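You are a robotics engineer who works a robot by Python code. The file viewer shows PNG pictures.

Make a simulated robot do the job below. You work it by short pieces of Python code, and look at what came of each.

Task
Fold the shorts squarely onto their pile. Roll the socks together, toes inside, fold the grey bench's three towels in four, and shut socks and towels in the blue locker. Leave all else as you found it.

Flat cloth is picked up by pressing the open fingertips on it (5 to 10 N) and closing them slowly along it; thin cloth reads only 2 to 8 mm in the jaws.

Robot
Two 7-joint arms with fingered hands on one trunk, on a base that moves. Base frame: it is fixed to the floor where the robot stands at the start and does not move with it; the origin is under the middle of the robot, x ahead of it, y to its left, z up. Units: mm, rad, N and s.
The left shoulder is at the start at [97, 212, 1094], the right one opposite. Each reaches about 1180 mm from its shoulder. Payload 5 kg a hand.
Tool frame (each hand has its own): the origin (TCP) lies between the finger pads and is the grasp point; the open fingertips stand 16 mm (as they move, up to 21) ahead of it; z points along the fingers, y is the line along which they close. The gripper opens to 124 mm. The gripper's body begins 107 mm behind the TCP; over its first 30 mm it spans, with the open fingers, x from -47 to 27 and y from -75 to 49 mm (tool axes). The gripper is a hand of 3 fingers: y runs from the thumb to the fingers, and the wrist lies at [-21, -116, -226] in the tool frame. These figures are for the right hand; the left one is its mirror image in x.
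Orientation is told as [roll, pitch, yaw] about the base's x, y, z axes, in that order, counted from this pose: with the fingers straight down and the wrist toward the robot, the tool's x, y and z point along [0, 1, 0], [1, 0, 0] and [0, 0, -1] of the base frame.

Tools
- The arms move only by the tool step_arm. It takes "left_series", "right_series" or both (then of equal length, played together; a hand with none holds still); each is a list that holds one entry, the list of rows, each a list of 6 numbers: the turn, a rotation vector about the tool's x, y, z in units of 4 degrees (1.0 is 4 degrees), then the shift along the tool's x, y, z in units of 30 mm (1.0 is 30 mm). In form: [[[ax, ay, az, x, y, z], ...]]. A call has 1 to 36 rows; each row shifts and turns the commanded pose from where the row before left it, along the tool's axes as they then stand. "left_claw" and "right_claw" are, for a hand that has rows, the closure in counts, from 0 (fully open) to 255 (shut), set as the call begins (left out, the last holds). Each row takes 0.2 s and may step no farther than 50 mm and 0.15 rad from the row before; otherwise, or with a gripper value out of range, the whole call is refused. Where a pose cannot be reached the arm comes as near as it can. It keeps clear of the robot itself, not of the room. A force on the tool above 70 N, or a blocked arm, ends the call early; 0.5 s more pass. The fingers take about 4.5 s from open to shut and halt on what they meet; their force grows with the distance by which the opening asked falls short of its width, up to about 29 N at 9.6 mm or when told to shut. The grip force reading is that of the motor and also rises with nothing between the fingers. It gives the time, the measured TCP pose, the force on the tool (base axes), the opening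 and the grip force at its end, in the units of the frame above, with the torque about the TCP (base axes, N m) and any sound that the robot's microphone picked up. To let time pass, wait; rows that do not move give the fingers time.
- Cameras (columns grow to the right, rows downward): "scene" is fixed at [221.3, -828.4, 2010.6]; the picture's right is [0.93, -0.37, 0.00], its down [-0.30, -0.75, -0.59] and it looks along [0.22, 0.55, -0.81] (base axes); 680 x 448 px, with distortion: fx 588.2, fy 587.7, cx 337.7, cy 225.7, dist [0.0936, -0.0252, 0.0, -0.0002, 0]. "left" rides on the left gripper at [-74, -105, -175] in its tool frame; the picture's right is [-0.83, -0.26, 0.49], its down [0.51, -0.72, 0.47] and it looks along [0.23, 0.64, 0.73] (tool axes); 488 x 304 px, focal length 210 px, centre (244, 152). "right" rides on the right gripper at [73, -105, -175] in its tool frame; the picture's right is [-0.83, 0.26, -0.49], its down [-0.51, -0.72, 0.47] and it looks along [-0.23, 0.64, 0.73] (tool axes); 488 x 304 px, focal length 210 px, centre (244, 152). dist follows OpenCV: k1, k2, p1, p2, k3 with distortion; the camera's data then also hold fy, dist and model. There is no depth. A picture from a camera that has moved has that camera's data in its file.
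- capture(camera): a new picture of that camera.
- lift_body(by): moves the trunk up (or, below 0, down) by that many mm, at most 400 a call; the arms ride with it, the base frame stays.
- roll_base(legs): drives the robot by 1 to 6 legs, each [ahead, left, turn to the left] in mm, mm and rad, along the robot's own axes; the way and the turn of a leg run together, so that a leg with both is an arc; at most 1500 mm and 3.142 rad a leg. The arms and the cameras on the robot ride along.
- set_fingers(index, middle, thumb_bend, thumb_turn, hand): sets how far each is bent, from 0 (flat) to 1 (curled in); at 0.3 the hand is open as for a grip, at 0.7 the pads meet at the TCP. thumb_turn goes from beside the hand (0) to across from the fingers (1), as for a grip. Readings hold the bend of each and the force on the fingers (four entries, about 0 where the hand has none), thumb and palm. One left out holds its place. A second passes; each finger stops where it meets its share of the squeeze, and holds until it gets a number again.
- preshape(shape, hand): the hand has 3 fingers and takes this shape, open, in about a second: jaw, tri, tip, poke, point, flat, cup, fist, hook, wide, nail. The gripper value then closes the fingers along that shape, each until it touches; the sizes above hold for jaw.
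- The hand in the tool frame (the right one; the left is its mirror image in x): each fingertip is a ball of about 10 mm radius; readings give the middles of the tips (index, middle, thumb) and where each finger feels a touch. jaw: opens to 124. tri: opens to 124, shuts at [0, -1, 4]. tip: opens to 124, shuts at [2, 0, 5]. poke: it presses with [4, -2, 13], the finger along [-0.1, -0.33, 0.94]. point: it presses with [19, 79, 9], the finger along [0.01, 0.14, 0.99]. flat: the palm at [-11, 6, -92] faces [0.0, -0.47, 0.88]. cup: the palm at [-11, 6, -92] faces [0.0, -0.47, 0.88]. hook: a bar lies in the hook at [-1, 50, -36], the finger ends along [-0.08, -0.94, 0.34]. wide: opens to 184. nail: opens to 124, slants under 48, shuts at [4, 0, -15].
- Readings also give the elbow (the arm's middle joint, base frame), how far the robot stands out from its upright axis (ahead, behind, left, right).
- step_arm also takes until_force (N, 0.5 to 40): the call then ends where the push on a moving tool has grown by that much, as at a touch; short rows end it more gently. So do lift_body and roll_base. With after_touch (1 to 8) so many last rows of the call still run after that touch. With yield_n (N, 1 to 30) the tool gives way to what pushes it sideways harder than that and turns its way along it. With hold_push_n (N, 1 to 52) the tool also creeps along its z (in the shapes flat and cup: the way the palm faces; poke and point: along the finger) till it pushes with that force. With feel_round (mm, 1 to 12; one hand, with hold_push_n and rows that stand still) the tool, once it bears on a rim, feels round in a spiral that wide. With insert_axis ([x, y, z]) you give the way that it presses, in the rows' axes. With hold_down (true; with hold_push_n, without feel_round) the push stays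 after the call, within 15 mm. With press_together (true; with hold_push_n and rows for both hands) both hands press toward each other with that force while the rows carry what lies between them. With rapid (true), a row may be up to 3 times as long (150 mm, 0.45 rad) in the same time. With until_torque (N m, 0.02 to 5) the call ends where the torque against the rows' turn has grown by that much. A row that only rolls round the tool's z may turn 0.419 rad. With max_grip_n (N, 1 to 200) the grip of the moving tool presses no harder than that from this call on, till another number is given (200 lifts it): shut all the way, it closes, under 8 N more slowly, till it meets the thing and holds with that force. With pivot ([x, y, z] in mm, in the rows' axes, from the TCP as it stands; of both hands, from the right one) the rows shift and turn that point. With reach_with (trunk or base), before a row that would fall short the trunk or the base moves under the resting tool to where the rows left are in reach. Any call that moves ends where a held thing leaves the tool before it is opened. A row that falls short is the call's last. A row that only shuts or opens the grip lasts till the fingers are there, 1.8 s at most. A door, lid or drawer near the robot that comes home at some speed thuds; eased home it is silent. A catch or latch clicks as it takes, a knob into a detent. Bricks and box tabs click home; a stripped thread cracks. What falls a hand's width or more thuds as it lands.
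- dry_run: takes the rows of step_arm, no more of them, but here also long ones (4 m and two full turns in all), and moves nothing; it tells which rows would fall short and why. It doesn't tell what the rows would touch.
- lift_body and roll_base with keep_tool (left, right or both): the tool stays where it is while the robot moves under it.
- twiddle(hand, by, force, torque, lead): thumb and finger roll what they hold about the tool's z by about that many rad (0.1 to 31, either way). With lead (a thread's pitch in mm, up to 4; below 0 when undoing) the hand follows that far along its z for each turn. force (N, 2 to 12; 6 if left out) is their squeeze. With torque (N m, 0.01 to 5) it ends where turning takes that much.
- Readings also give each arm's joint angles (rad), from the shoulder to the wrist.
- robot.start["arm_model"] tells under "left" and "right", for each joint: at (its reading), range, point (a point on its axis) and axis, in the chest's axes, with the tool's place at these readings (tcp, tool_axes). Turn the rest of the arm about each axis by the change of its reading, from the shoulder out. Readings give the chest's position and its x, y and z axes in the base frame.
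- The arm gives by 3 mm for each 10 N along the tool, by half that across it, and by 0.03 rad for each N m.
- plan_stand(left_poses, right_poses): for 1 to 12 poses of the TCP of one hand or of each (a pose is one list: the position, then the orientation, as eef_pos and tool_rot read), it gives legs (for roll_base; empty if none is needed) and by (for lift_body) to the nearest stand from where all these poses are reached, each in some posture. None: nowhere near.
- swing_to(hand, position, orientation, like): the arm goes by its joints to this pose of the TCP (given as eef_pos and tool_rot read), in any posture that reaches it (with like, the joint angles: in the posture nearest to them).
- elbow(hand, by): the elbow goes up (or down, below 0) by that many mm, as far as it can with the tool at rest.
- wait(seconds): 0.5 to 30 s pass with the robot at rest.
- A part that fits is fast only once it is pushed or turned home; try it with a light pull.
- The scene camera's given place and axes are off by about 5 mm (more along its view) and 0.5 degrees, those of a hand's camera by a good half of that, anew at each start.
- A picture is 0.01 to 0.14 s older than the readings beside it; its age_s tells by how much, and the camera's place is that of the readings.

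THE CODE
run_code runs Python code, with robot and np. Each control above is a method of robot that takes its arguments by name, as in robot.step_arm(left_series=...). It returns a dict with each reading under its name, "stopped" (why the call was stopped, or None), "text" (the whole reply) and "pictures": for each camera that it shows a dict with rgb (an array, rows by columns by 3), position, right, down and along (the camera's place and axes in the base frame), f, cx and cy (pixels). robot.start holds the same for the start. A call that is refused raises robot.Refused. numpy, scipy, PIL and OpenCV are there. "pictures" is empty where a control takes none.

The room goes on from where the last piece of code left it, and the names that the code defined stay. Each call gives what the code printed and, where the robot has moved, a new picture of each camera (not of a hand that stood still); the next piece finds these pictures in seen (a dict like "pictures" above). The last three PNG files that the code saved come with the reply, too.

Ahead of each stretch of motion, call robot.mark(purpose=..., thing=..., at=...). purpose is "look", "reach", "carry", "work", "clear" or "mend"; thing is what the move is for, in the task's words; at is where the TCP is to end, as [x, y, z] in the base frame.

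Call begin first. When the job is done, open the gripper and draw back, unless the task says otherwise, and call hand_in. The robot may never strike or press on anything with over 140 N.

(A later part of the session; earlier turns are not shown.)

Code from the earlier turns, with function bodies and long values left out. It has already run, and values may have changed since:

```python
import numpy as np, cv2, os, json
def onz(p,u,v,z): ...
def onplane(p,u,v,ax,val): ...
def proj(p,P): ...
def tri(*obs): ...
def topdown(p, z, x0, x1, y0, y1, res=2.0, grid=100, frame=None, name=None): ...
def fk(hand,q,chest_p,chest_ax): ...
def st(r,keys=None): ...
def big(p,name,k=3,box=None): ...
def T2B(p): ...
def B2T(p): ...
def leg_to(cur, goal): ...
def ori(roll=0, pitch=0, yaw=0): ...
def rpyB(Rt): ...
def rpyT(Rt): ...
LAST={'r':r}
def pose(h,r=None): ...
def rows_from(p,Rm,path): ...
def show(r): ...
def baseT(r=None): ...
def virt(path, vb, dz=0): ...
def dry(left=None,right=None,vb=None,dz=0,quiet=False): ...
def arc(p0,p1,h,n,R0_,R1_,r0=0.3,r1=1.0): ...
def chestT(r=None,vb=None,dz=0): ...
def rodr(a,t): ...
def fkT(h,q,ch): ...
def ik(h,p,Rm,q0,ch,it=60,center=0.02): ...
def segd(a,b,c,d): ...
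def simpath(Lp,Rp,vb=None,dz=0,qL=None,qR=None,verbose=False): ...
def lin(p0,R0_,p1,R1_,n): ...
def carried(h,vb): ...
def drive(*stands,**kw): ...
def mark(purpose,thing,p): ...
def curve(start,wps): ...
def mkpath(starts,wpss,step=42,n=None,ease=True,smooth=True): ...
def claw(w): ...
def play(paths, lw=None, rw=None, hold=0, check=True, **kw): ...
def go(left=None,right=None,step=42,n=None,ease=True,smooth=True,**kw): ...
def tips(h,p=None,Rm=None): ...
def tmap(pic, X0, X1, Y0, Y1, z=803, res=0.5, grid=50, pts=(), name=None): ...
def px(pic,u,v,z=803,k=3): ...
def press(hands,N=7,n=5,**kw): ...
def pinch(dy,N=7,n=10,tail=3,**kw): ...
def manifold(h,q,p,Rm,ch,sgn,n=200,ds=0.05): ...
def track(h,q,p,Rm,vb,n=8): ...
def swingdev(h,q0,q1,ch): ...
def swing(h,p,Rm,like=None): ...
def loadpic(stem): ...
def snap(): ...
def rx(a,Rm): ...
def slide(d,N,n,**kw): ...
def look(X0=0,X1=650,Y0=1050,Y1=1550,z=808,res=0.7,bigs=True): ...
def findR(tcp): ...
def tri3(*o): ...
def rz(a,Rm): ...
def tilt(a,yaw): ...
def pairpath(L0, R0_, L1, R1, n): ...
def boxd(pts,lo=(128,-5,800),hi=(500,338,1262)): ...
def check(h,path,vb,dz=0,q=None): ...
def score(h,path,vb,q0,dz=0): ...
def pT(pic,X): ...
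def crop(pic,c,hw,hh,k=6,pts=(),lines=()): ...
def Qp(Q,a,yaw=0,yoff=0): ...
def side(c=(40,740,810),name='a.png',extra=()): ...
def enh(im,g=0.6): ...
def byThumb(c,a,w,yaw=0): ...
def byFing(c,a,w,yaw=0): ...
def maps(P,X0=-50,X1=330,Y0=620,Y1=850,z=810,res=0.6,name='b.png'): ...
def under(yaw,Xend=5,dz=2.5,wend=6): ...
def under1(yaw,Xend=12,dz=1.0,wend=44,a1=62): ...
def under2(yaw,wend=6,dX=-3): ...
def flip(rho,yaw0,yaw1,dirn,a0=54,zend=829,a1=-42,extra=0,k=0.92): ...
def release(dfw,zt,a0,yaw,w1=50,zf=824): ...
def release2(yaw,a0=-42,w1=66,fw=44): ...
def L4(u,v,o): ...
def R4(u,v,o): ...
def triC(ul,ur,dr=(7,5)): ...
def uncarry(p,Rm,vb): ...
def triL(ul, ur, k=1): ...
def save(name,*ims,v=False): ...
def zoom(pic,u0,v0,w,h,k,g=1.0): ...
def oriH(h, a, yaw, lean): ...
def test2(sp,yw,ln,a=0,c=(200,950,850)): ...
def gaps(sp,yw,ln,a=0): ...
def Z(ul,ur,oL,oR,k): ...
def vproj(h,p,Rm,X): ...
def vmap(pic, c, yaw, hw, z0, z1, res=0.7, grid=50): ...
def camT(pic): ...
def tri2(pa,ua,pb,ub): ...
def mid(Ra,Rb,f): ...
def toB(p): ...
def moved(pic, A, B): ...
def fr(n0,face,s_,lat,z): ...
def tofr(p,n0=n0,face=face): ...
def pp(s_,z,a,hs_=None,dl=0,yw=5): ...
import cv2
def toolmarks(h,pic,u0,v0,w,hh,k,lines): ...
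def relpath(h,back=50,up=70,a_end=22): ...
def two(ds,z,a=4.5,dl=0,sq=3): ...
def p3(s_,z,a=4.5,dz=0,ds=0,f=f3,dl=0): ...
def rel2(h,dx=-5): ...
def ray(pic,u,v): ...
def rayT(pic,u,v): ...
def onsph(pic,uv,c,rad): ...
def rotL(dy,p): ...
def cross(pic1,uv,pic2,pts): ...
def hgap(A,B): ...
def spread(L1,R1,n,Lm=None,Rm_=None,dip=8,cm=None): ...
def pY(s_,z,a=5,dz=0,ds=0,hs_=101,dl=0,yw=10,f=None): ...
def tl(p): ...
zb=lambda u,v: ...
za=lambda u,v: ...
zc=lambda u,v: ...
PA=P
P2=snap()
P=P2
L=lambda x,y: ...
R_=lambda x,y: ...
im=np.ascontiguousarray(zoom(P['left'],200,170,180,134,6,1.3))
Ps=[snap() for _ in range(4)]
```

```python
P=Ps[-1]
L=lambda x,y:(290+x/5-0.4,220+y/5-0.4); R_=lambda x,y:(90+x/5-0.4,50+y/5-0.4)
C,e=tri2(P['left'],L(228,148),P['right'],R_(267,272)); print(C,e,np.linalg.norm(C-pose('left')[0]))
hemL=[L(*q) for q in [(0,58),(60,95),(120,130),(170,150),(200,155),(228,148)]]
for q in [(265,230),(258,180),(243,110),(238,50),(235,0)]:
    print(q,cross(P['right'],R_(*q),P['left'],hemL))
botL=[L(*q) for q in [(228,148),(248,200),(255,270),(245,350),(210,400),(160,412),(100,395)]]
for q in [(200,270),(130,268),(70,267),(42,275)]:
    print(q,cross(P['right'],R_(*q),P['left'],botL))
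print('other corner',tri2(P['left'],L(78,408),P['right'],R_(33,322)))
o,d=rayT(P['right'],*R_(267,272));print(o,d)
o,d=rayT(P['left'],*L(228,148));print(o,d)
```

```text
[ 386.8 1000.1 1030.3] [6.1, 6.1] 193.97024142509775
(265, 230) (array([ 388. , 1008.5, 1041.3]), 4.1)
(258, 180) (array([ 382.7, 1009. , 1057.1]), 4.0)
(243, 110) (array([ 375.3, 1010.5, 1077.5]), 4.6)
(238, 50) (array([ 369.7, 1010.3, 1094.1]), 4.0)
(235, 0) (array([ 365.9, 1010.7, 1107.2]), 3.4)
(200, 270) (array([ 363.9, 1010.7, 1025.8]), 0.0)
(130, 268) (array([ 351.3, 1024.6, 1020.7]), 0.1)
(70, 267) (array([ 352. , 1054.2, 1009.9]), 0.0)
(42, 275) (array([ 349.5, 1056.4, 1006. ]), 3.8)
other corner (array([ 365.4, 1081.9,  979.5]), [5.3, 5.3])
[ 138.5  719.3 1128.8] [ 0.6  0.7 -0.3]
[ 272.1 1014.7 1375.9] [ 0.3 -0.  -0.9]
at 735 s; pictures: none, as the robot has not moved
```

```python
save('a.png',zoom(P['left'],200,170,180,134,6,1.6),zoom(P['right'],60,0,150,160,5,1.2))
for v in (0,30,60,90,104,120,140):
    row=P['right']['rgb'][v].astype(int); yel=(row[:,0]-row[:,2]>60); u=np.where(yel[:250])[0].max()
    o,d=rayT(P['right'],u,v); print(v,u,[(o+d*t).round() for t in (380,410,440)], pT(P['left'],[o+d*t for t in (380,410,440)]).round().tolist())
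print(LAST['r']['right_joint angles'],LAST['r']['left_joint angles'])
for yw in (0,15,30):
    print(yw); check('right',[((345,850,1040),oriH('right',20,28,35)),((360,960,1050),oriH('right',0,yw,78))],baseT(),q=LAST['r']['right_joint angles'])
for yw in (-40,-60,-80):
    check('left',[((415,1051,1215),oriH('left',10,yw,5))],baseT(),q=LAST['r']['left_joint angles'])
```

```text
0 161 [array([ 383., 1006., 1179.]), array([ 402., 1028., 1183.]), array([ 422., 1051., 1187.])] [[306.0, 211.0], [277.0, 207.0], [251.0, 204.0]]
30 164 [array([ 393., 1001., 1145.]), array([ 413., 1023., 1146.]), array([ 433., 1045., 1147.])] [[313.0, 216.0], [288.0, 213.0], [265.0, 209.0]]
60 165 [array([ 400.,  994., 1105.]), array([ 420., 1016., 1103.]), array([ 441., 1038., 1101.])] [[322.0, 223.0], [300.0, 220.0], [280.0, 217.0]]
90 164 [array([ 401.,  985., 1060.]), array([ 422., 1006., 1055.]), array([ 443., 1027., 1049.])] [[334.0, 232.0], [314.0, 229.0], [296.0, 227.0]]
104 164 [array([ 401.,  979., 1039.]), array([ 422.,  999., 1031.]), array([ 442., 1020., 1024.])] [[340.0, 235.0], [321.0, 233.0], [305.0, 231.0]]
120 163 [array([ 399.,  971., 1013.]), array([ 419.,  991., 1004.]), array([ 440., 1011.,  995.])] [[348.0, 240.0], [330.0, 238.0], [314.0, 236.0]]
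140 164 [array([396., 957., 983.]), array([416., 976., 971.]), array([437., 995., 960.])] [[359.0, 244.0], [342.0, 242.0], [327.0, 240.0]]
[1.377, 1.227, -1.25, 2.135, 0.833, -0.297, 0.756] [1.646, 0.789, -0.887, 2.08, 0.878, -1.609, 1.021]
0
   r [ 345  850 1040] [1.55, 1.05, -1.34, 2.0, 1.44, -0.43, 0.58] err 0 0.0 elb [ -98.   369.  1190.9] locker 172
   r [ 360  960 1050] [1.36, 0.88, -1.29, 1.94, 1.41, -0.12, 1.18] err 0 0.0 elb [ -61.   415.7 1111.6] locker 191
15
   r [ 345  850 1040] [1.55, 1.05, -1.34, 2.0, 1.44, -0.43, 0.58] err 0 0.0 elb [ -98.   369.  1190.9] locker 172
   r [ 360  960 1050] [1.15, 0.72, -0.91, 1.76, 2.04, -0.6, 0.4] err 0 0.0 elb [ -59.3  466.6 1030.8] locker 212
30
   r [ 345  850 1040] [1.55, 1.05, -1.34, 2.0, 1.44, -0.43, 0.58] err 0 0.0 elb [ -98.   369.  1190.9] locker 172
   r [ 360  960 1050] [1.17, 0.59, -0.83, 1.57, 2.16, -0.97, 0.22] err 0 0.0 elb [ -20.6  511.3 1015.8] locker 221
   l [ 415 1051 1215] [1.66, 0.89, -0.9, 1.97, 1.27, -1.26, 0.46] err 0 0.0 elb [ 127.2 1523.5 1215.3] locker 855
   l [ 415 1051 1215] [1.64, 0.86, -0.86, 1.83, 1.56, -1.25, 0.01] err 0 0.0 elb [ 133.6 1513.5 1206.6] locker 878
   l [ 415 1051 1215] [1.65, 0.79, -0.84, 1.67, 1.81, -1.37, -0.4] err 0 0.0 elb [ 153.1 1487.  1204.5] locker 884
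at 735 s; pictures: a.png
```

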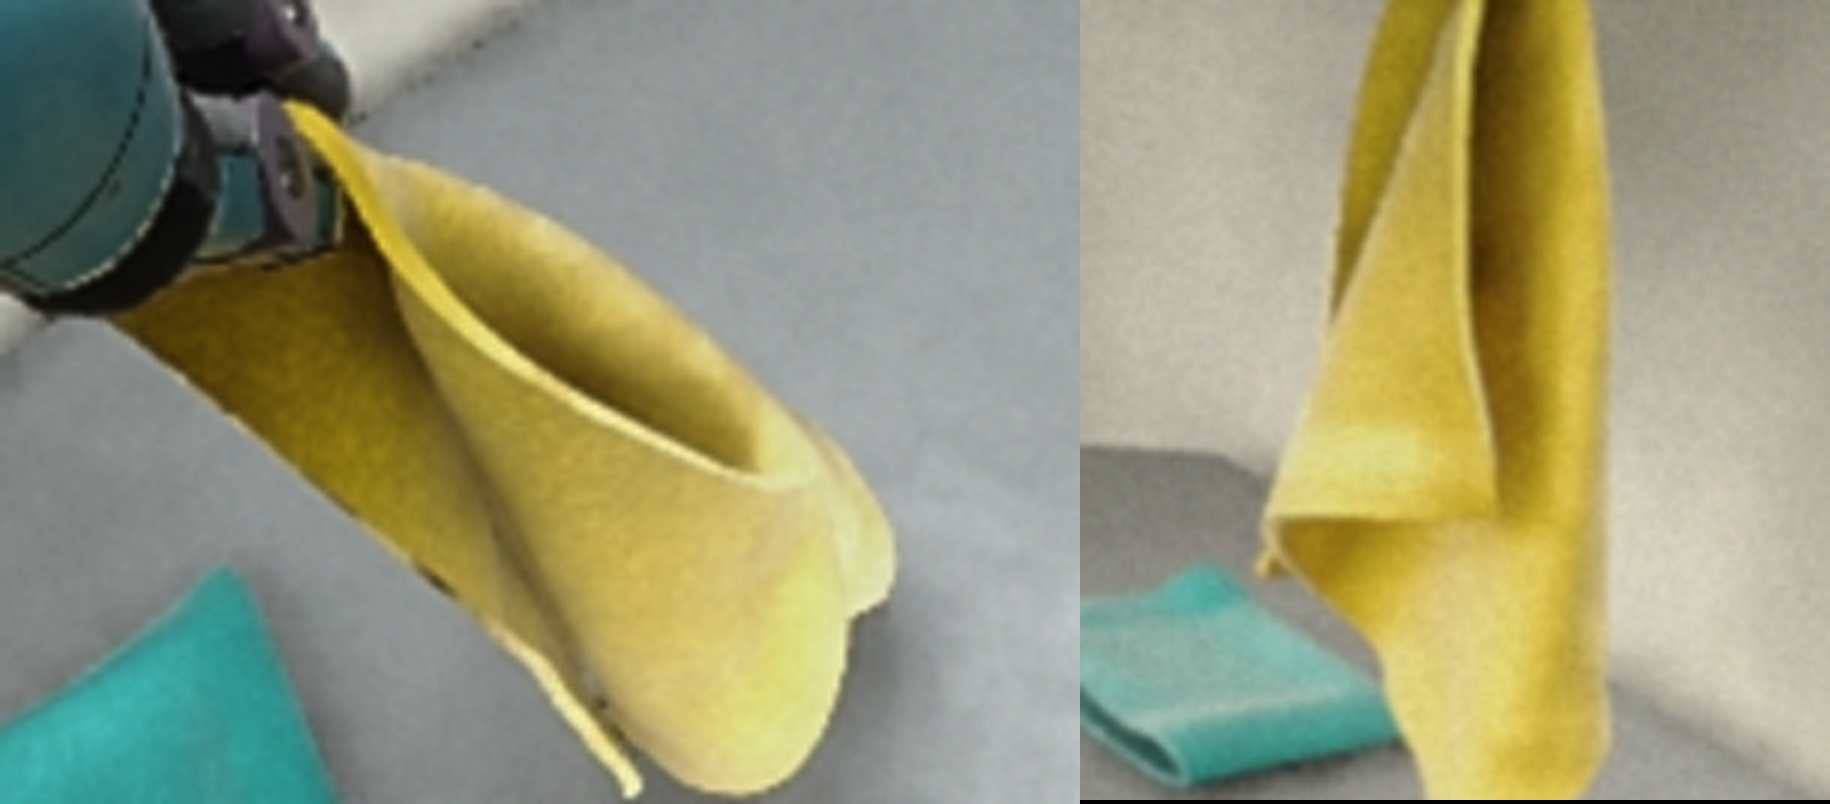

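```python
print([j['range'] for j in robot.start['arm_model']['left']['joints']] if 'joints' in robot.start['arm_model']['left'] else robot.start['arm_model']['left'].keys())
qL=LAST['r']['left_joint angles'];qR=LAST['r']['right_joint angles']
for yw in (-10,-25,-40):
  for a in (10,25):
    print(yw,a);check('left',[((415,1051,1215),oriH('left',a,yw,l)) for l in (-15,-30,-45)],baseT(),q=qL)
for yw in (0,-20,-40):
    print(yw); check('right',[((330,850,1040),oriH('right',20,10,35)),((330,940,1040),oriH('right',0,yw,70))],baseT(),q=qR)
```

```text
dict_keys(['at', 'range', 'point', 'axis', 'slides', 'tcp', 'tool_axes'])
-10 10
   l [ 415 1051 1215] [1.99, 0.76, -1.32, 2.06, 0.86, -1.68, 1.01] err 0 0.0 elb [ 174.1 1468.4 1310.3] locker 725
   l [ 415 1051 1215] [2.2, 0.68, -1.61, 2.04, 0.86, -1.74, 1.0] err 0 0.0 elb [ 183.5 1434.1 1383.9] locker 673
   l [ 415 1051 1215] [2.33, 0.57, -1.81, 2.02, 0.84, -1.81, 0.96] err 0 0.0 elb [ 190.6 1387.5 1434.9] locker 624
-10 25
   l [ 415 1051 1215] [1.81, 0.81, -1.2, 2.21, 0.55, -1.62, 1.0] err 0 0.0 elb [ 158.9 1489.5 1251.2] locker 737
   l [ 415 1051 1215] [1.98, 0.76, -1.42, 2.19, 0.51, -1.71, 0.92] err 0 0.0 elb [ 176.2 1465.5 1302. ] locker 696
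   l [ 415 1051 1215] [2.09, 0.69, -1.6, 2.18, 0.47, -1.79, 0.82] err 0 0.0 elb [ 190.3 1435.3 1340.9] locker 659
-25 10
   l [ 415 1051 1215] [1.87, 0.82, -1.17, 2.08, 0.9, -1.52, 0.74] err 0 0.0 elb [ 158.  1492.8 1271.8] locker 765
   l [ 415 1051 1215] [2.04, 0.77, -1.4, 2.11, 0.8, -1.6, 0.72] err 0 0.0 elb [ 171.2 1471.6 1323.6] locker 717
   l [ 415 1051 1215] [2.15, 0.7, -1.59, 2.13, 0.68, -1.7, 0.69] err 0 0.0 elb [ 184.1 1441.3 1361.6] locker 671
-25 25
   l [ 415 1051 1215] [1.68, 0.89, -1.05, 2.22, 0.65, -1.36, 0.75] err 0 0.0 elb [ 128.6 1522.6 1218.6] locker 787
   l [ 415 1051 1215] [1.79, 0.85, -1.2, 2.24, 0.53, -1.47, 0.66] err 0 0.0 elb [ 146.7 1505.4 1245.4] locker 750
   l [ 415 1051 1215] [1.86, 0.81, -1.34, 2.25, 0.4, -1.57, 0.54] err 0 0.0 elb [ 162.9 1485.2 1264.2] locker 716
-40 10
   l [ 415 1051 1215] [1.77, 0.87, -1.05, 2.07, 1.02, -1.36, 0.45] err 0 0.0 elb [ 142.  1511.5 1245.9] locker 802
   l [ 415 1051 1215] [1.89, 0.85, -1.22, 2.14, 0.84, -1.43, 0.44] err 0 0.0 elb [ 152.  1501.5 1276.6] locker 761
   l [ 415 1051 1215] [1.96, 0.81, -1.37, 2.19, 0.64, -1.52, 0.41] err 0 0.0 elb [ 163.8 1485.  1296.6] locker 722
-40 25
   l [ 415 1051 1215] [1.59, 0.96, -0.94, 2.18, 0.86, -1.11, 0.47] err 0 0.0 elb [ 102.2 1547.6 1202.9] locker 834
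   l [ 415 1051 1215] [1.65, 0.93, -1.03, 2.23, 0.67, -1.2, 0.39] err 0 0.0 elb [ 114.1 1537.7 1213.1] locker 802
   l [ 415 1051 1215] [1.69, 0.91, -1.13, 2.28, 0.48, -1.28, 0.3] err 0 0.0 elb [ 125.3 1526.3 1217.8] locker 773
0
   r [ 330  850 1040] [1.22, 1.02, -1.0, 2.2, 0.7, -0.71, 1.29] err 0 0.0 elb [-130.4  378.6 1118.6] locker 218
   r [ 330  940 1040] [1.19, 0.9, -1.06, 2.03, 1.23, -0.36, 1.23] err 0 0.0 elb [-101.4  410.2 1078.8] locker 213
-20
   r [ 330  850 1040] [1.22, 1.02, -1.0, 2.2, 0.7, -0.71, 1.29] err 0 0.0 elb [-130.4  378.6 1118.6] locker 218
   r [ 330  940 1040] [0.82, 0.72, -0.69, 2.21, 0.44, -0.71, 1.79] err 0 0.0 elb [-153.4  477.4  959.8] locker 297
-40
   r [ 330  850 1040] [1.22, 1.02, -1.0, 2.2, 0.7, -0.71, 1.29] err 0 0.0 elb [-130.4  378.6 1118.6] locker 218
   r [ 330  940 1040] [0.65, 0.46, -0.6, 2.31, -0.05, -1.05, 1.94] err 0 0.0 elb [-179.3  584.3  874.9] locker 390
at 735 s; pictures: none, as the robot has not moved
```

```python
print(robot.start['arm_model']['left']['range']);print(robot.start['arm_model']['right']['range'])
Lp=((415,1051,1225),oriH('left',10,-30,-30))
Rp=((325,900,1045),oriH('right',0,0,72))
print(dry(left=[Lp],right=[Rp]))
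print(hgap((np.array(Lp[0]),Lp[1]),(np.array(Rp[0]),Rp[1])), hgap((np.array(Lp[0]),Lp[1]),(np.array((360,1000,1045)),Rp[1])))
```

```text
[[-1.15192, 2.96706], [-0.40143, 2.56563], [-2.56563, 2.56563], [0.03491, 2.51327], [-2.86234, 2.86234], [-2.00713, 2.00713], [-3.00197, 3.00197]]
[[-1.15192, 2.96706], [-0.40143, 2.56563], [-2.56563, 2.56563], [0.03491, 2.51327], [-2.86234, 2.86234], [-2.00713, 2.00713], [-3.00197, 3.00197]]
every row is in reach
every row is in reach
(203, 0, 1) (139, 0, 1)
at 735 s; pictures: scene
```

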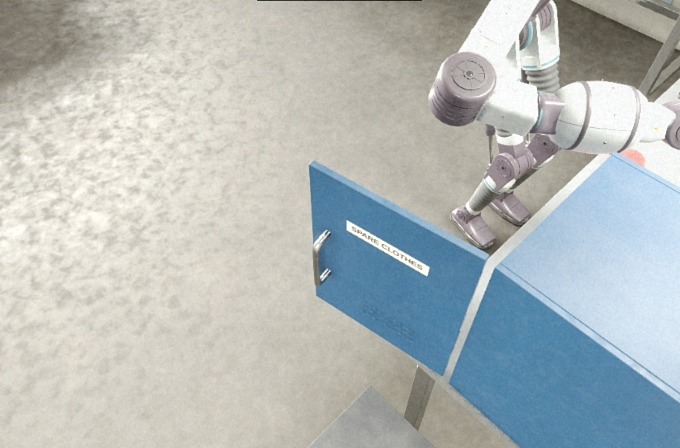

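```python
mark('reach','yellow towel',(325,885,1035))
go(left=[((415,1051,1220),oriH('left',10,-15,-12)),((415,1051,1225),oriH('left',10,-20,-30))],right=[((322,830,1030),oriH('right',18,22,38)),((325,885,1035),oriH('right',0,5,72))],n=16,rw=30,hold=2)
P=snap()
save('a.png',zoom(P['left'],0,0,488,304,2,1.0),zoom(P['right'],0,0,488,304,2,1.0),v=True)
```

```text
t 738.5 stopped: None base [-319.8 1014.4] -7.8 chest z 1297.7
  L [ 414.5 1050.8 1224.5] rpy [ 30.1  -8.6 -24.9] F [ 1.7  0.2 -0.6] w 0.0 g 28.9 ff [0.0, 0.0, 0.0, 0.0, 0.1, 0.0] elb [ 190.  1438.8 1259. ]
  R [ 325.5  885.2 1035.6] rpy [71.9 -0.4  5.1] F [-0.2 -1.3 -0.7] w 29.2 g 0.1 ff [0.1, 0.0, 0.0, 0.1, 0.1, 0.1] elb [-118.2  383.3 1119. ]
  > left joints allow a turn about the tool's z of: [3.84, -2.094]
  > right joints allow a turn about the tool's z of: [3.142, -3.316]
at 739 s; pictures: scene, right, left, a.png
```

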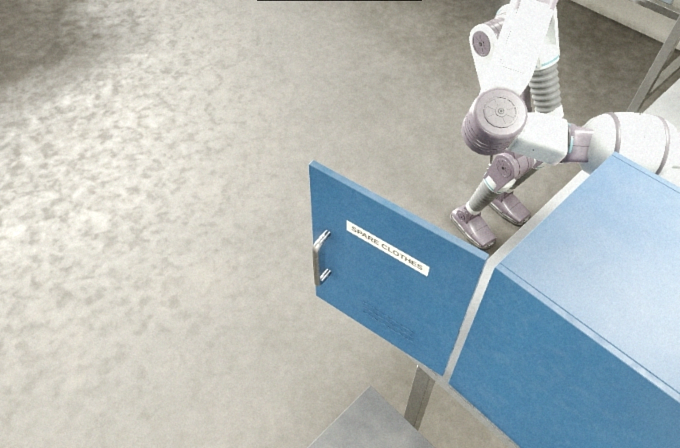

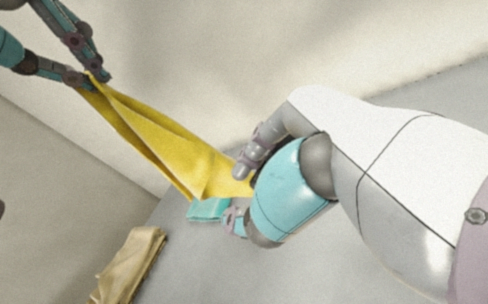

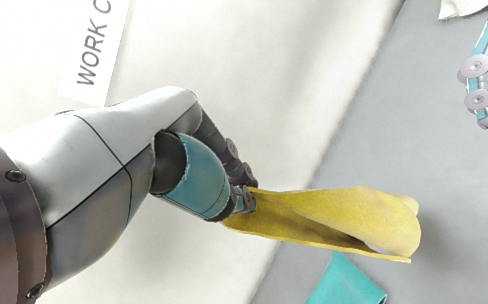

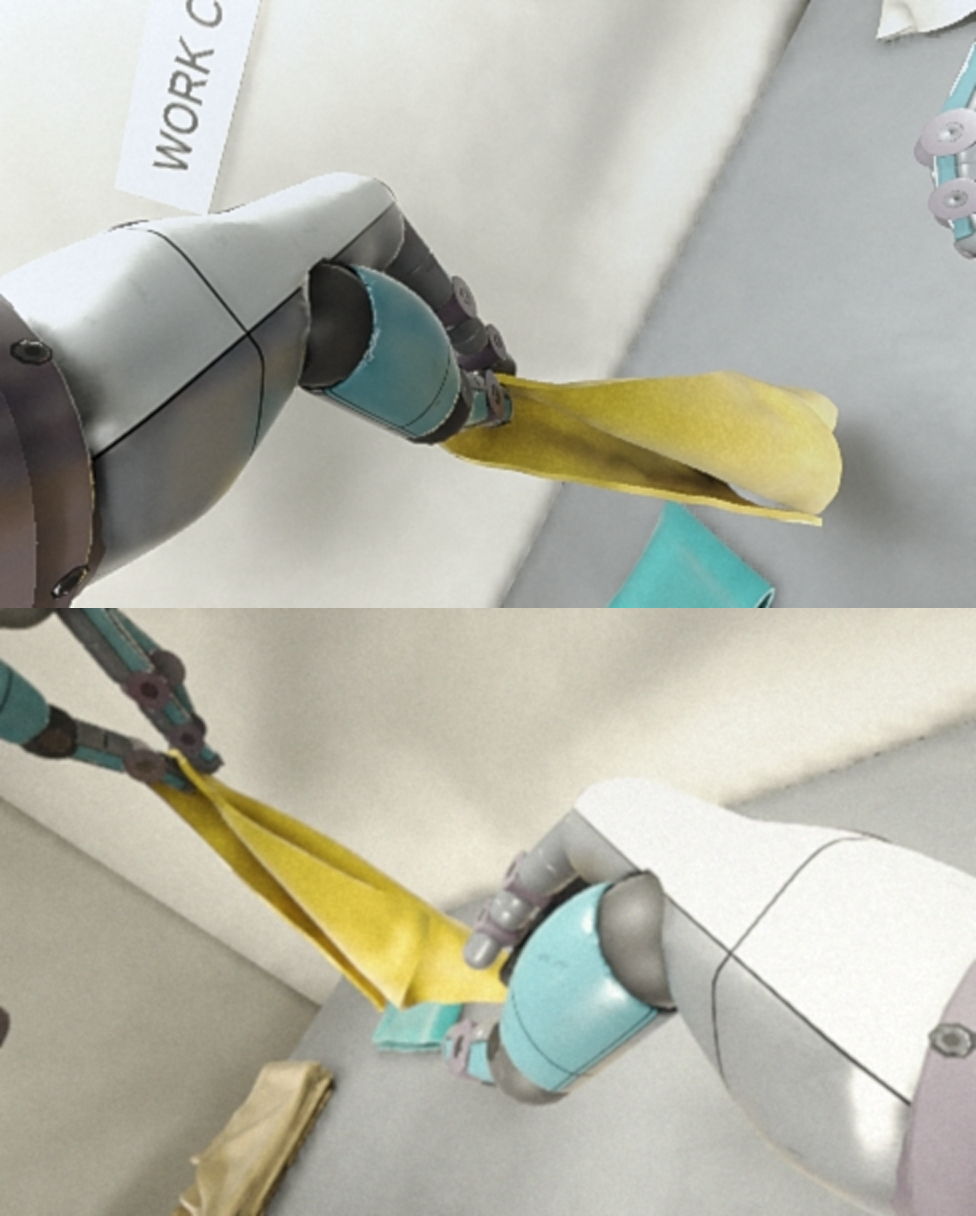

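```python
P=snap()
save('a.png',zoom(P['left'],230,165,210,110,6,1.4))
save('b.png',zoom(P['right'],70,60,200,160,6,1.2))
```

```text
at 739 s; pictures: a.png, b.png
```

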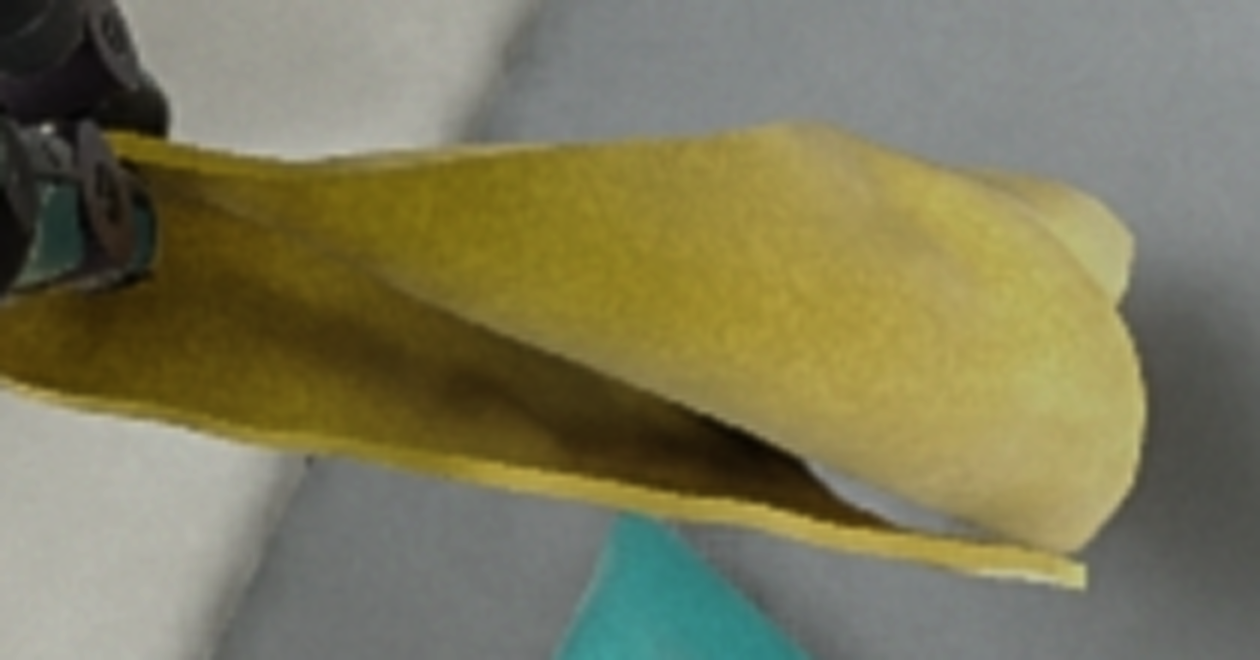

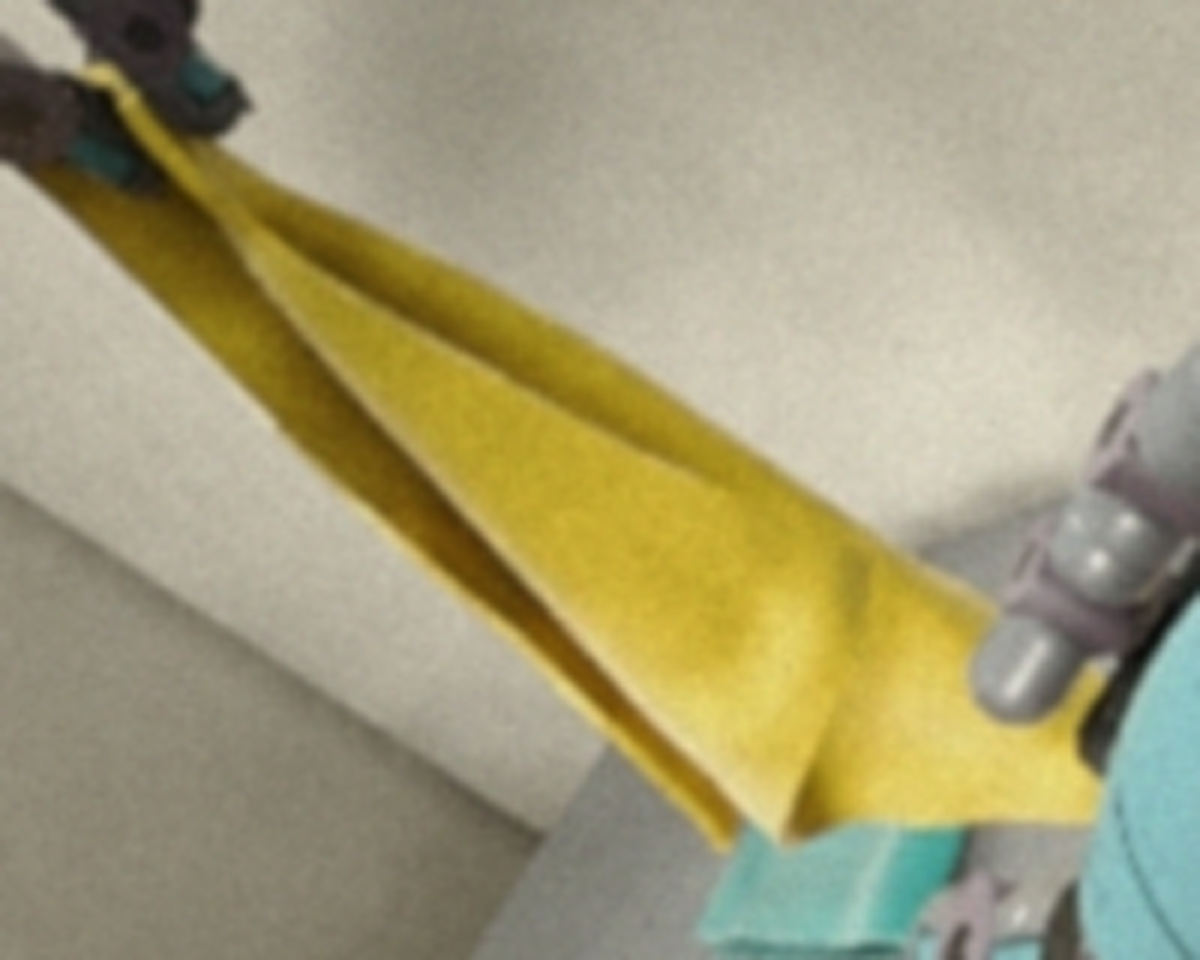

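```python
mark('work','yellow towel',(415,1055,1220))
go(left=[((415,1055,1220),oriH('left',28,-30,30))],n=14,hold=3)
P=snap()
save('a.png',zoom(P['left'],150,150,240,154,5,1.4))
save('b.png',zoom(P['right'],70,60,200,160,6,1.2))
```

```text
t 742.3 stopped: None base [-319.9 1014.3] -7.8 chest z 1298.0
  L [ 415.  1054.9 1220.2] rpy [-32.8 -24.1 -15.5] F [-0.   0.8  0.2] w 0.0 g 29.2 ff [0.1, 0.0, 0.0, 0.0, 0.1, 0.1] elb [  56.4 1573.3 1152. ]
  R [ 325.5  884.4 1035.3] rpy [71.9 -0.4  5.1] F [-0.4 -1.6 -0.7] w 29.2 g 0.0 ff [0.1, 0.0, 0.0, 0.1, 0.0, 0.0] elb [-119.4  383.  1118.9]
  > left joints allow a turn about the tool's z of: [3.665, -2.094]
at 743 s; pictures: scene, left, a.png, b.png
```

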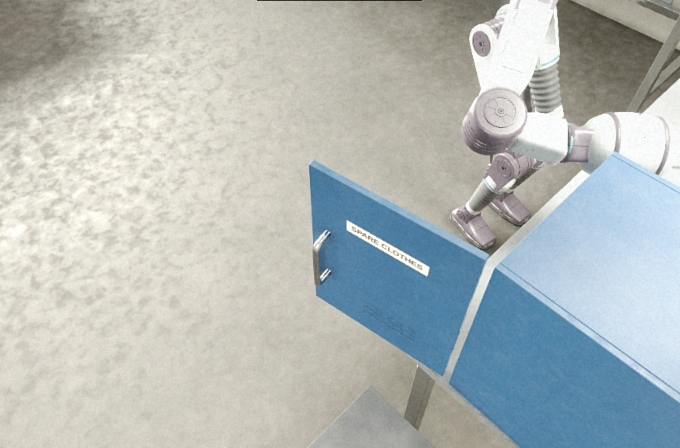

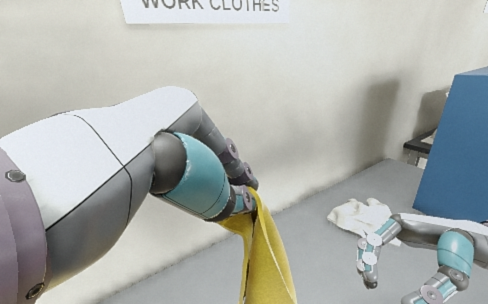

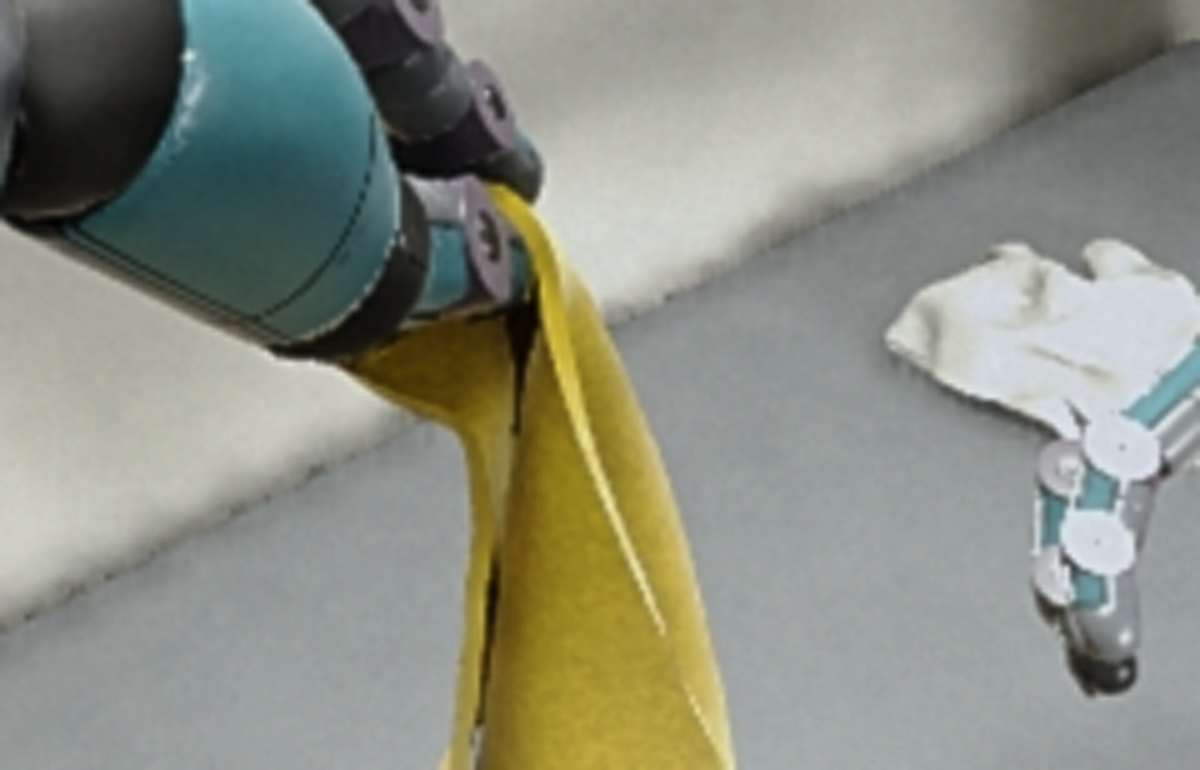

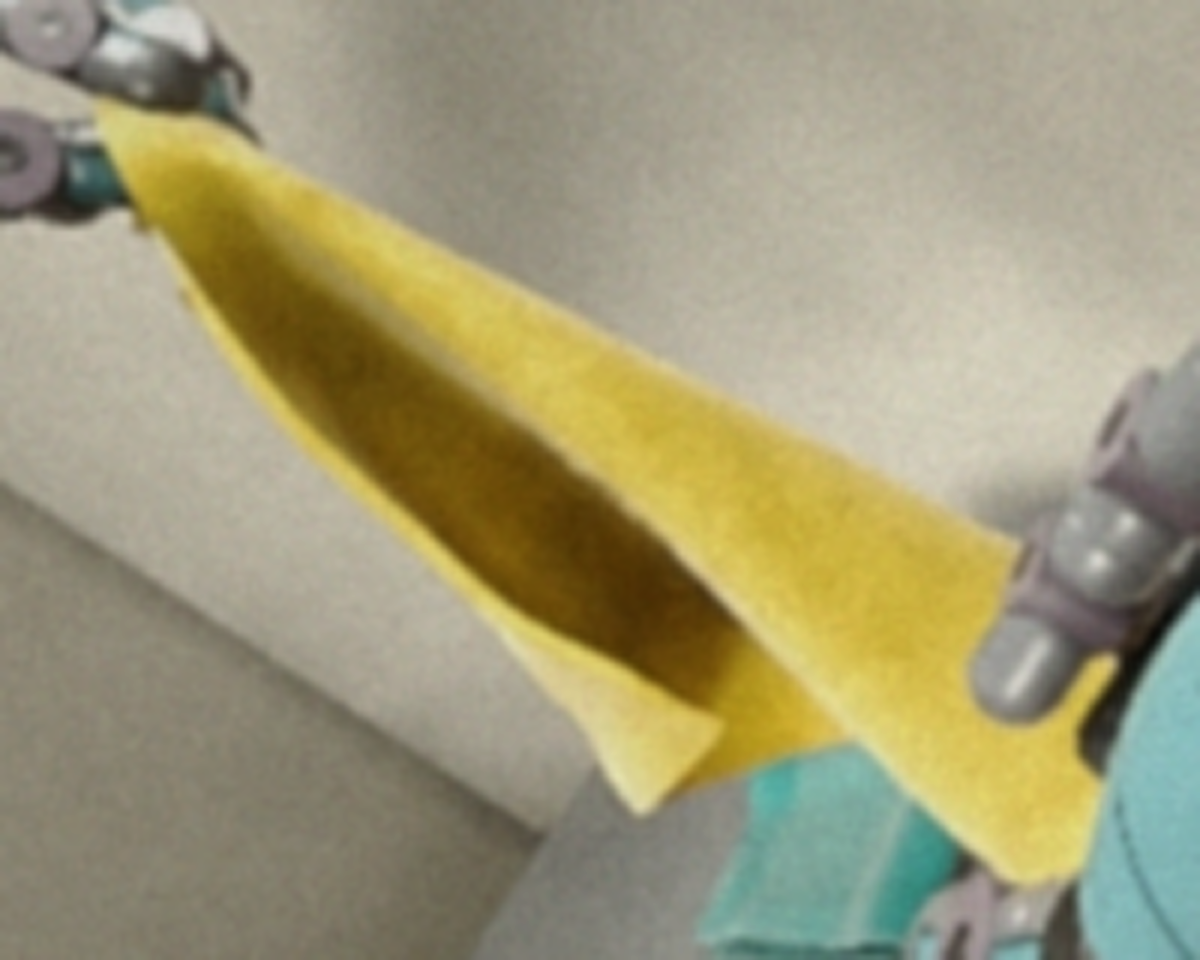

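```python
P=snap()
save('a.png',zoom(P['left'],220,200,100,104,7,1.6),zoom(P['right'],100,90,150,121,6,1.2))
L=lambda x,y:(150+x/5-0.4,150+y/5-0.4); R_=lambda x,y:(70+x/6-0.4,60+y/6-0.4)
hemR=[R_(*q) for q in [(100,105),(150,215),(215,335),(300,435),(400,520),(500,605),(610,665),(722,722)]]
for q in [(555,340),(590,460),(625,550),(662,630),(725,760)]:
    print(q,cross(P['left'],L(*q),P['right'],hemR))
for rad in (190,200,210): print(rad,onsph(P['right'],R_(722,722),pose('left')[0],rad))
print(rayT(P['right'],*R_(722,722)))
```

```text
(555, 340) (array([ 389.1, 1050.3, 1208.2]), 0.2)
(590, 460) (array([ 378.4, 1050.7, 1186.7]), 0.0)
(625, 550) (array([ 371.6, 1048. , 1167.2]), 0.1)
(662, 630) (array([ 366.1, 1043.5, 1147.3]), 0.1)
(725, 760) (array([ 358.6, 1032.5, 1105.5]), 0.0)
190 (array([ 353.,  996., 1051.]), array([ 364., 1022., 1040.]))
200 (array([ 334.,  954., 1068.]), array([ 383., 1064., 1023.]))
210 (array([ 323.,  932., 1077.]), array([ 393., 1086., 1014.]))
(array([ 232.9,  731.9, 1158.7]), array([ 0.4,  0.9, -0.3]))
at 745 s; pictures: a.png
```

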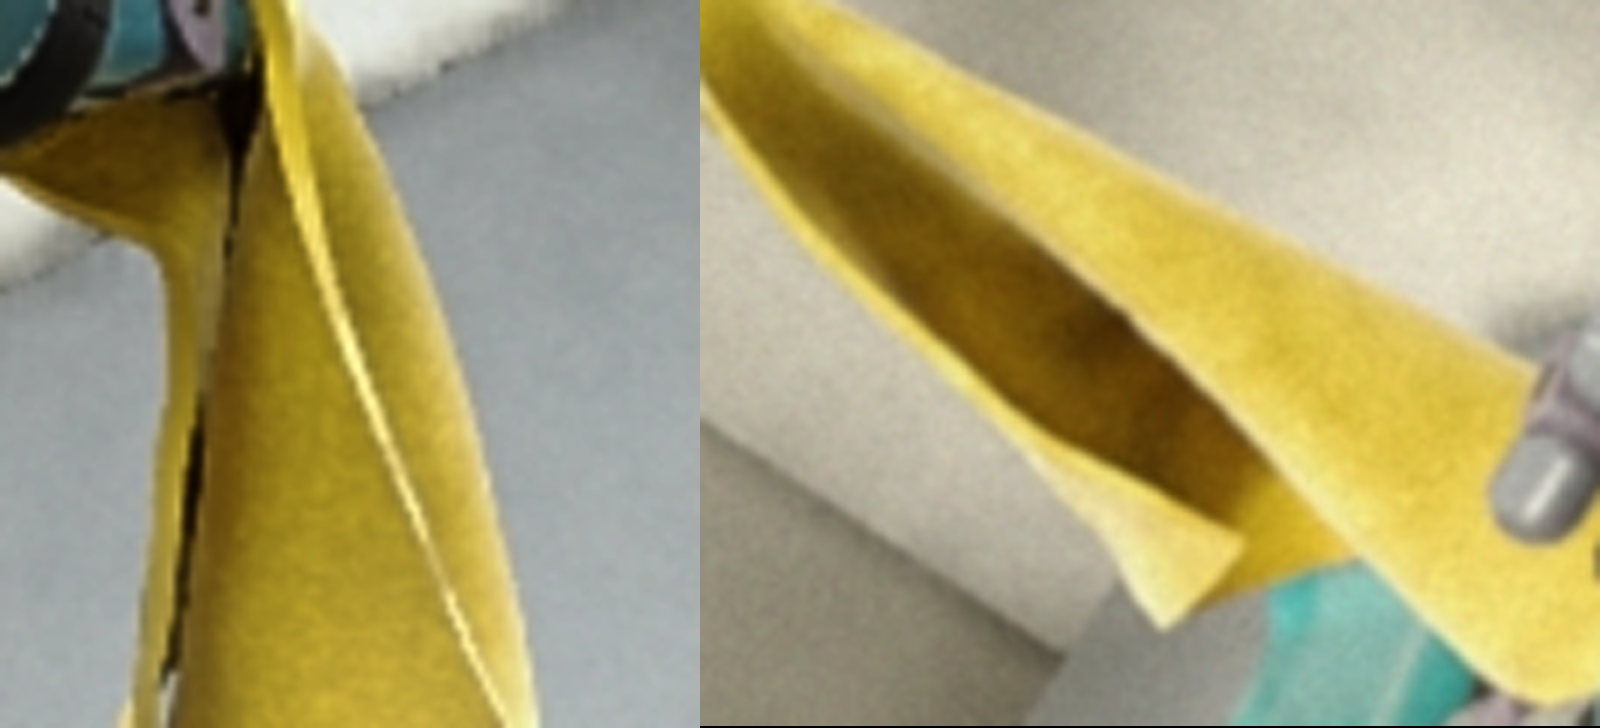

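```python
P1=P; uv1=(100+(1243-700)/6-0.4,90+542/6-0.4); uv1b=(100+(1165-700)/6-0.4,90+628/6-0.4)
mark('reach','yellow towel',(360,1028,1062))
go(right=[((358,975,1074),oriH('right',0,-2,74))],n=7,hold=2)
P=snap()
save('a.png',zoom(P['left'],220,180,160,124,5,1.4),zoom(P['right'],130,110,160,124,5,1.2))
```

```text
t 747.0 stopped: None base [-319.9 1014.3] -7.8 chest z 1298.1
  L [ 414.8 1054.8 1220.2] rpy [-32.8 -24.1 -15.5] F [-0.   0.8 -0.3] w 0.0 g 29.0 ff [0.0, 0.0, 0.1, 0.0, 0.1, 0.1] elb [  56.4 1573.3 1152.9]
  R [ 358.   974.7 1073.6] rpy [73.9  0.3 -1.9] F [-0.2 -1.6 -0.5] w 29.2 g 0.1 ff [0.0, 0.0, 0.0, 0.0, 0.1, 0.0] elb [ -60.4  426.4 1091.1]
  > right joints allow a turn about the tool's z of: [2.967, -6.283]
at 748 s; pictures: scene, right, a.png
```

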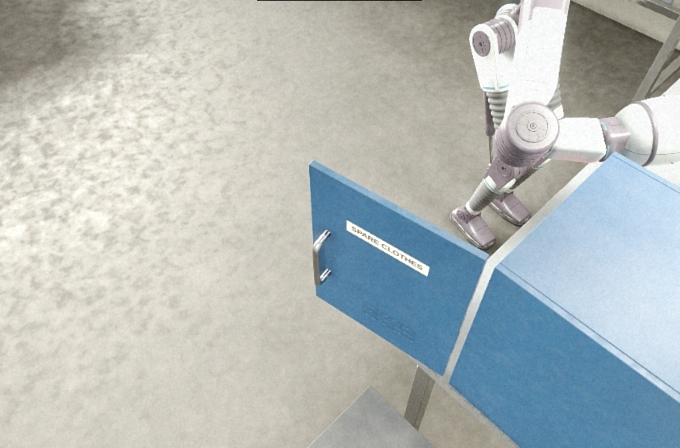

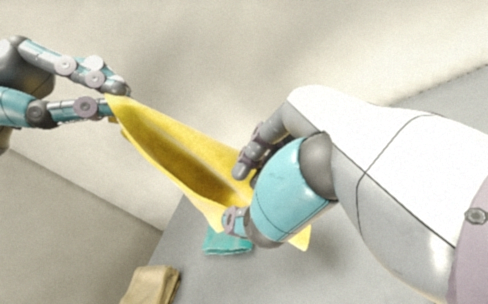

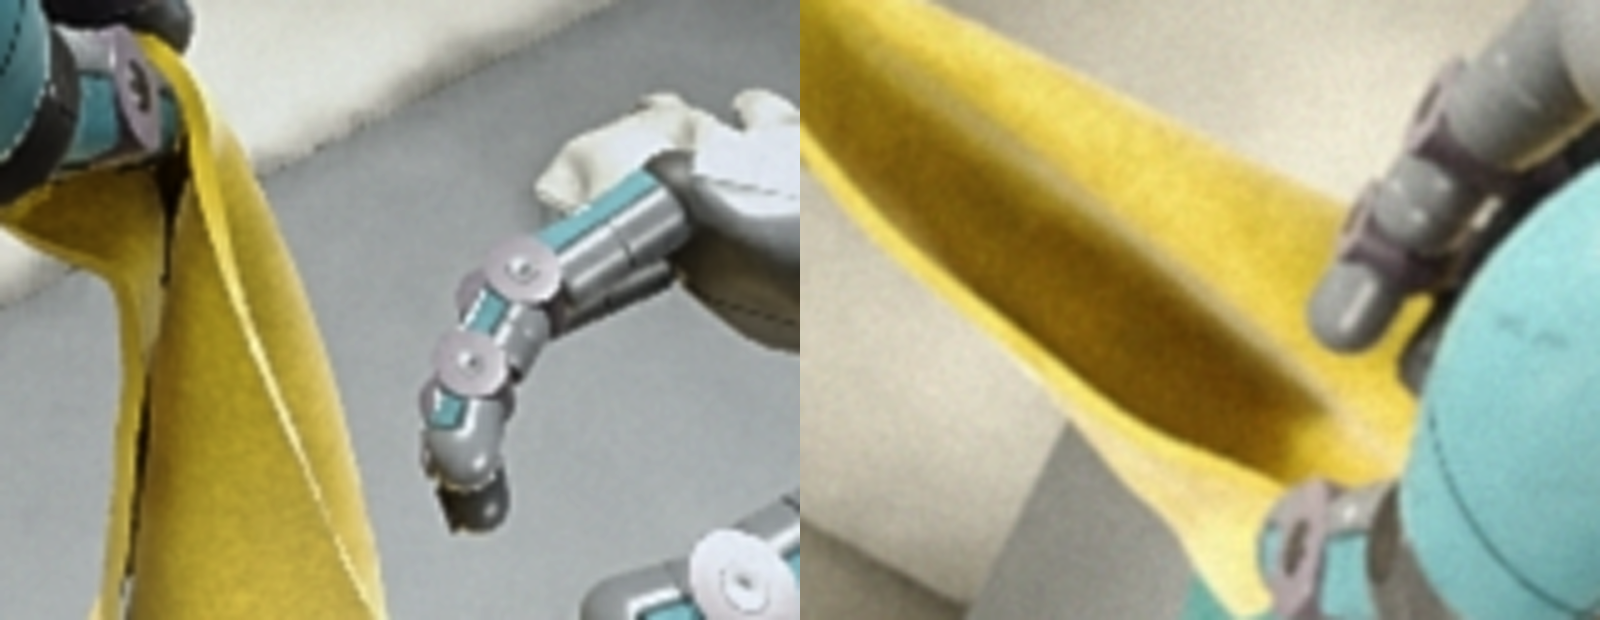

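```python
R_=lambda x,y:(130+(x-800)/5-0.4,110+y/5-0.4)
hemR=[R_(*q) for q in [(900,260),(1040,375),(1120,428),(1200,460),(1280,490),(1360,520)]]
print('corner',cross(P1['right'],uv1,P['right'],hemR))
R1=lambda x,y:(100+(x-700)/6-0.4,90+y/6-0.4)
for q in [(1200,522),(1130,485),(1050,440),(950,358)]: print(q,cross(P1['right'],R1(*q),P['right'],hemR))
print('bottom',tri2(P1['right'],uv1b,P['right'],R_(1245,618)))
L=lambda x,y:(220+x/5-0.4,180+y/5-0.4)
hem1=[R1(*q) for q in [(800,215),(950,358),(1050,440),(1130,485),(1243,542)]]
for q in [(280,410),(320,495),(375,605)]: print(q,cross(P['left'],L(*q),P['right'],hemR),cross(P['left'],L(*q),P1['right'],hem1))
t=tips('right');print(t,(pT(P['left'],t)-[220,180]+0.4)*5)
```

```text
corner (array([ 358.1, 1007.8, 1045.6]), 0.0)
(1200, 522) (array([ 357.3, 1011.9, 1056.3]), 0.0)
(1130, 485) (array([ 364.5, 1036.2, 1068.7]), 0.0)
(1050, 440) (array([ 374.1, 1066.4, 1085. ]), 0.0)
(950, 358) (array([ 379.1, 1074.9, 1117. ]), 0.1)
bottom (array([ 347.7, 1061.6, 1030.4]), [0.7, 0.7])
(280, 410) (array([ 370.3, 1046.8, 1159. ]), 3.8) (array([ 372.4, 1046.2, 1162.7]), 0.1)
(320, 495) (array([ 363.8, 1043.4, 1145.7]), 0.2) (array([ 367. , 1040.5, 1138.7]), 0.2)
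(375, 605) (array([ 356.8, 1034.3, 1111.5]), 0.0) (array([ 359.8, 1031.2, 1104.2]), 0.0)
[[ 382.8  980.7 1081. ]
 [ 383.   974.8 1057.3]
 [ 332.9  977.9 1072.8]] [[457.3 471.6]
 [467.4 517.2]
 [628.4 660.2]]
at 748 s; pictures: none, as the robot has not moved
```

```python
mark('reach','yellow towel',(355,1029,1065))
go(right=[((355,1029,1065),oriH('right',0,2,74))],n=7,hold=2,rw=24)
P=snap()
Lns=[([(x,0,z) for x in(-25,0,25)],c) for z,c in((5,(255,0,0)),(-10,(0,160,0)),(-25,(0,0,255)))]
save('a.png',zoom(P['left'],220,180,160,124,5,1.4),toolmarks('right',P['right'],170,140,114,89,7,Lns))
```

```text
t 750.3 stopped: None base [-319.9 1014.3] -7.8 chest z 1298.4
  L [ 414.8 1054.9 1220. ] rpy [-32.8 -24.1 -15.5] F [0.2 0.8 0.1] w 0.0 g 28.7 ff [0.0, 0.0, 0.0, 0.0, 0.0, 0.0] elb [  55.4 1573.6 1152.8]
  R [ 355.3 1029.6 1065.4] rpy [74.1 -0.1  1.7] F [-0.5 -1.4 -0.5] w 24.0 g 0.0 ff [0.0, 0.0, 0.0, 0.1, 0.0, 0.1] elb [ -28.8  458.  1077. ]
  > right joints allow a turn about the tool's z of: [2.967, -6.283]
at 751 s; pictures: scene, right, a.png
```

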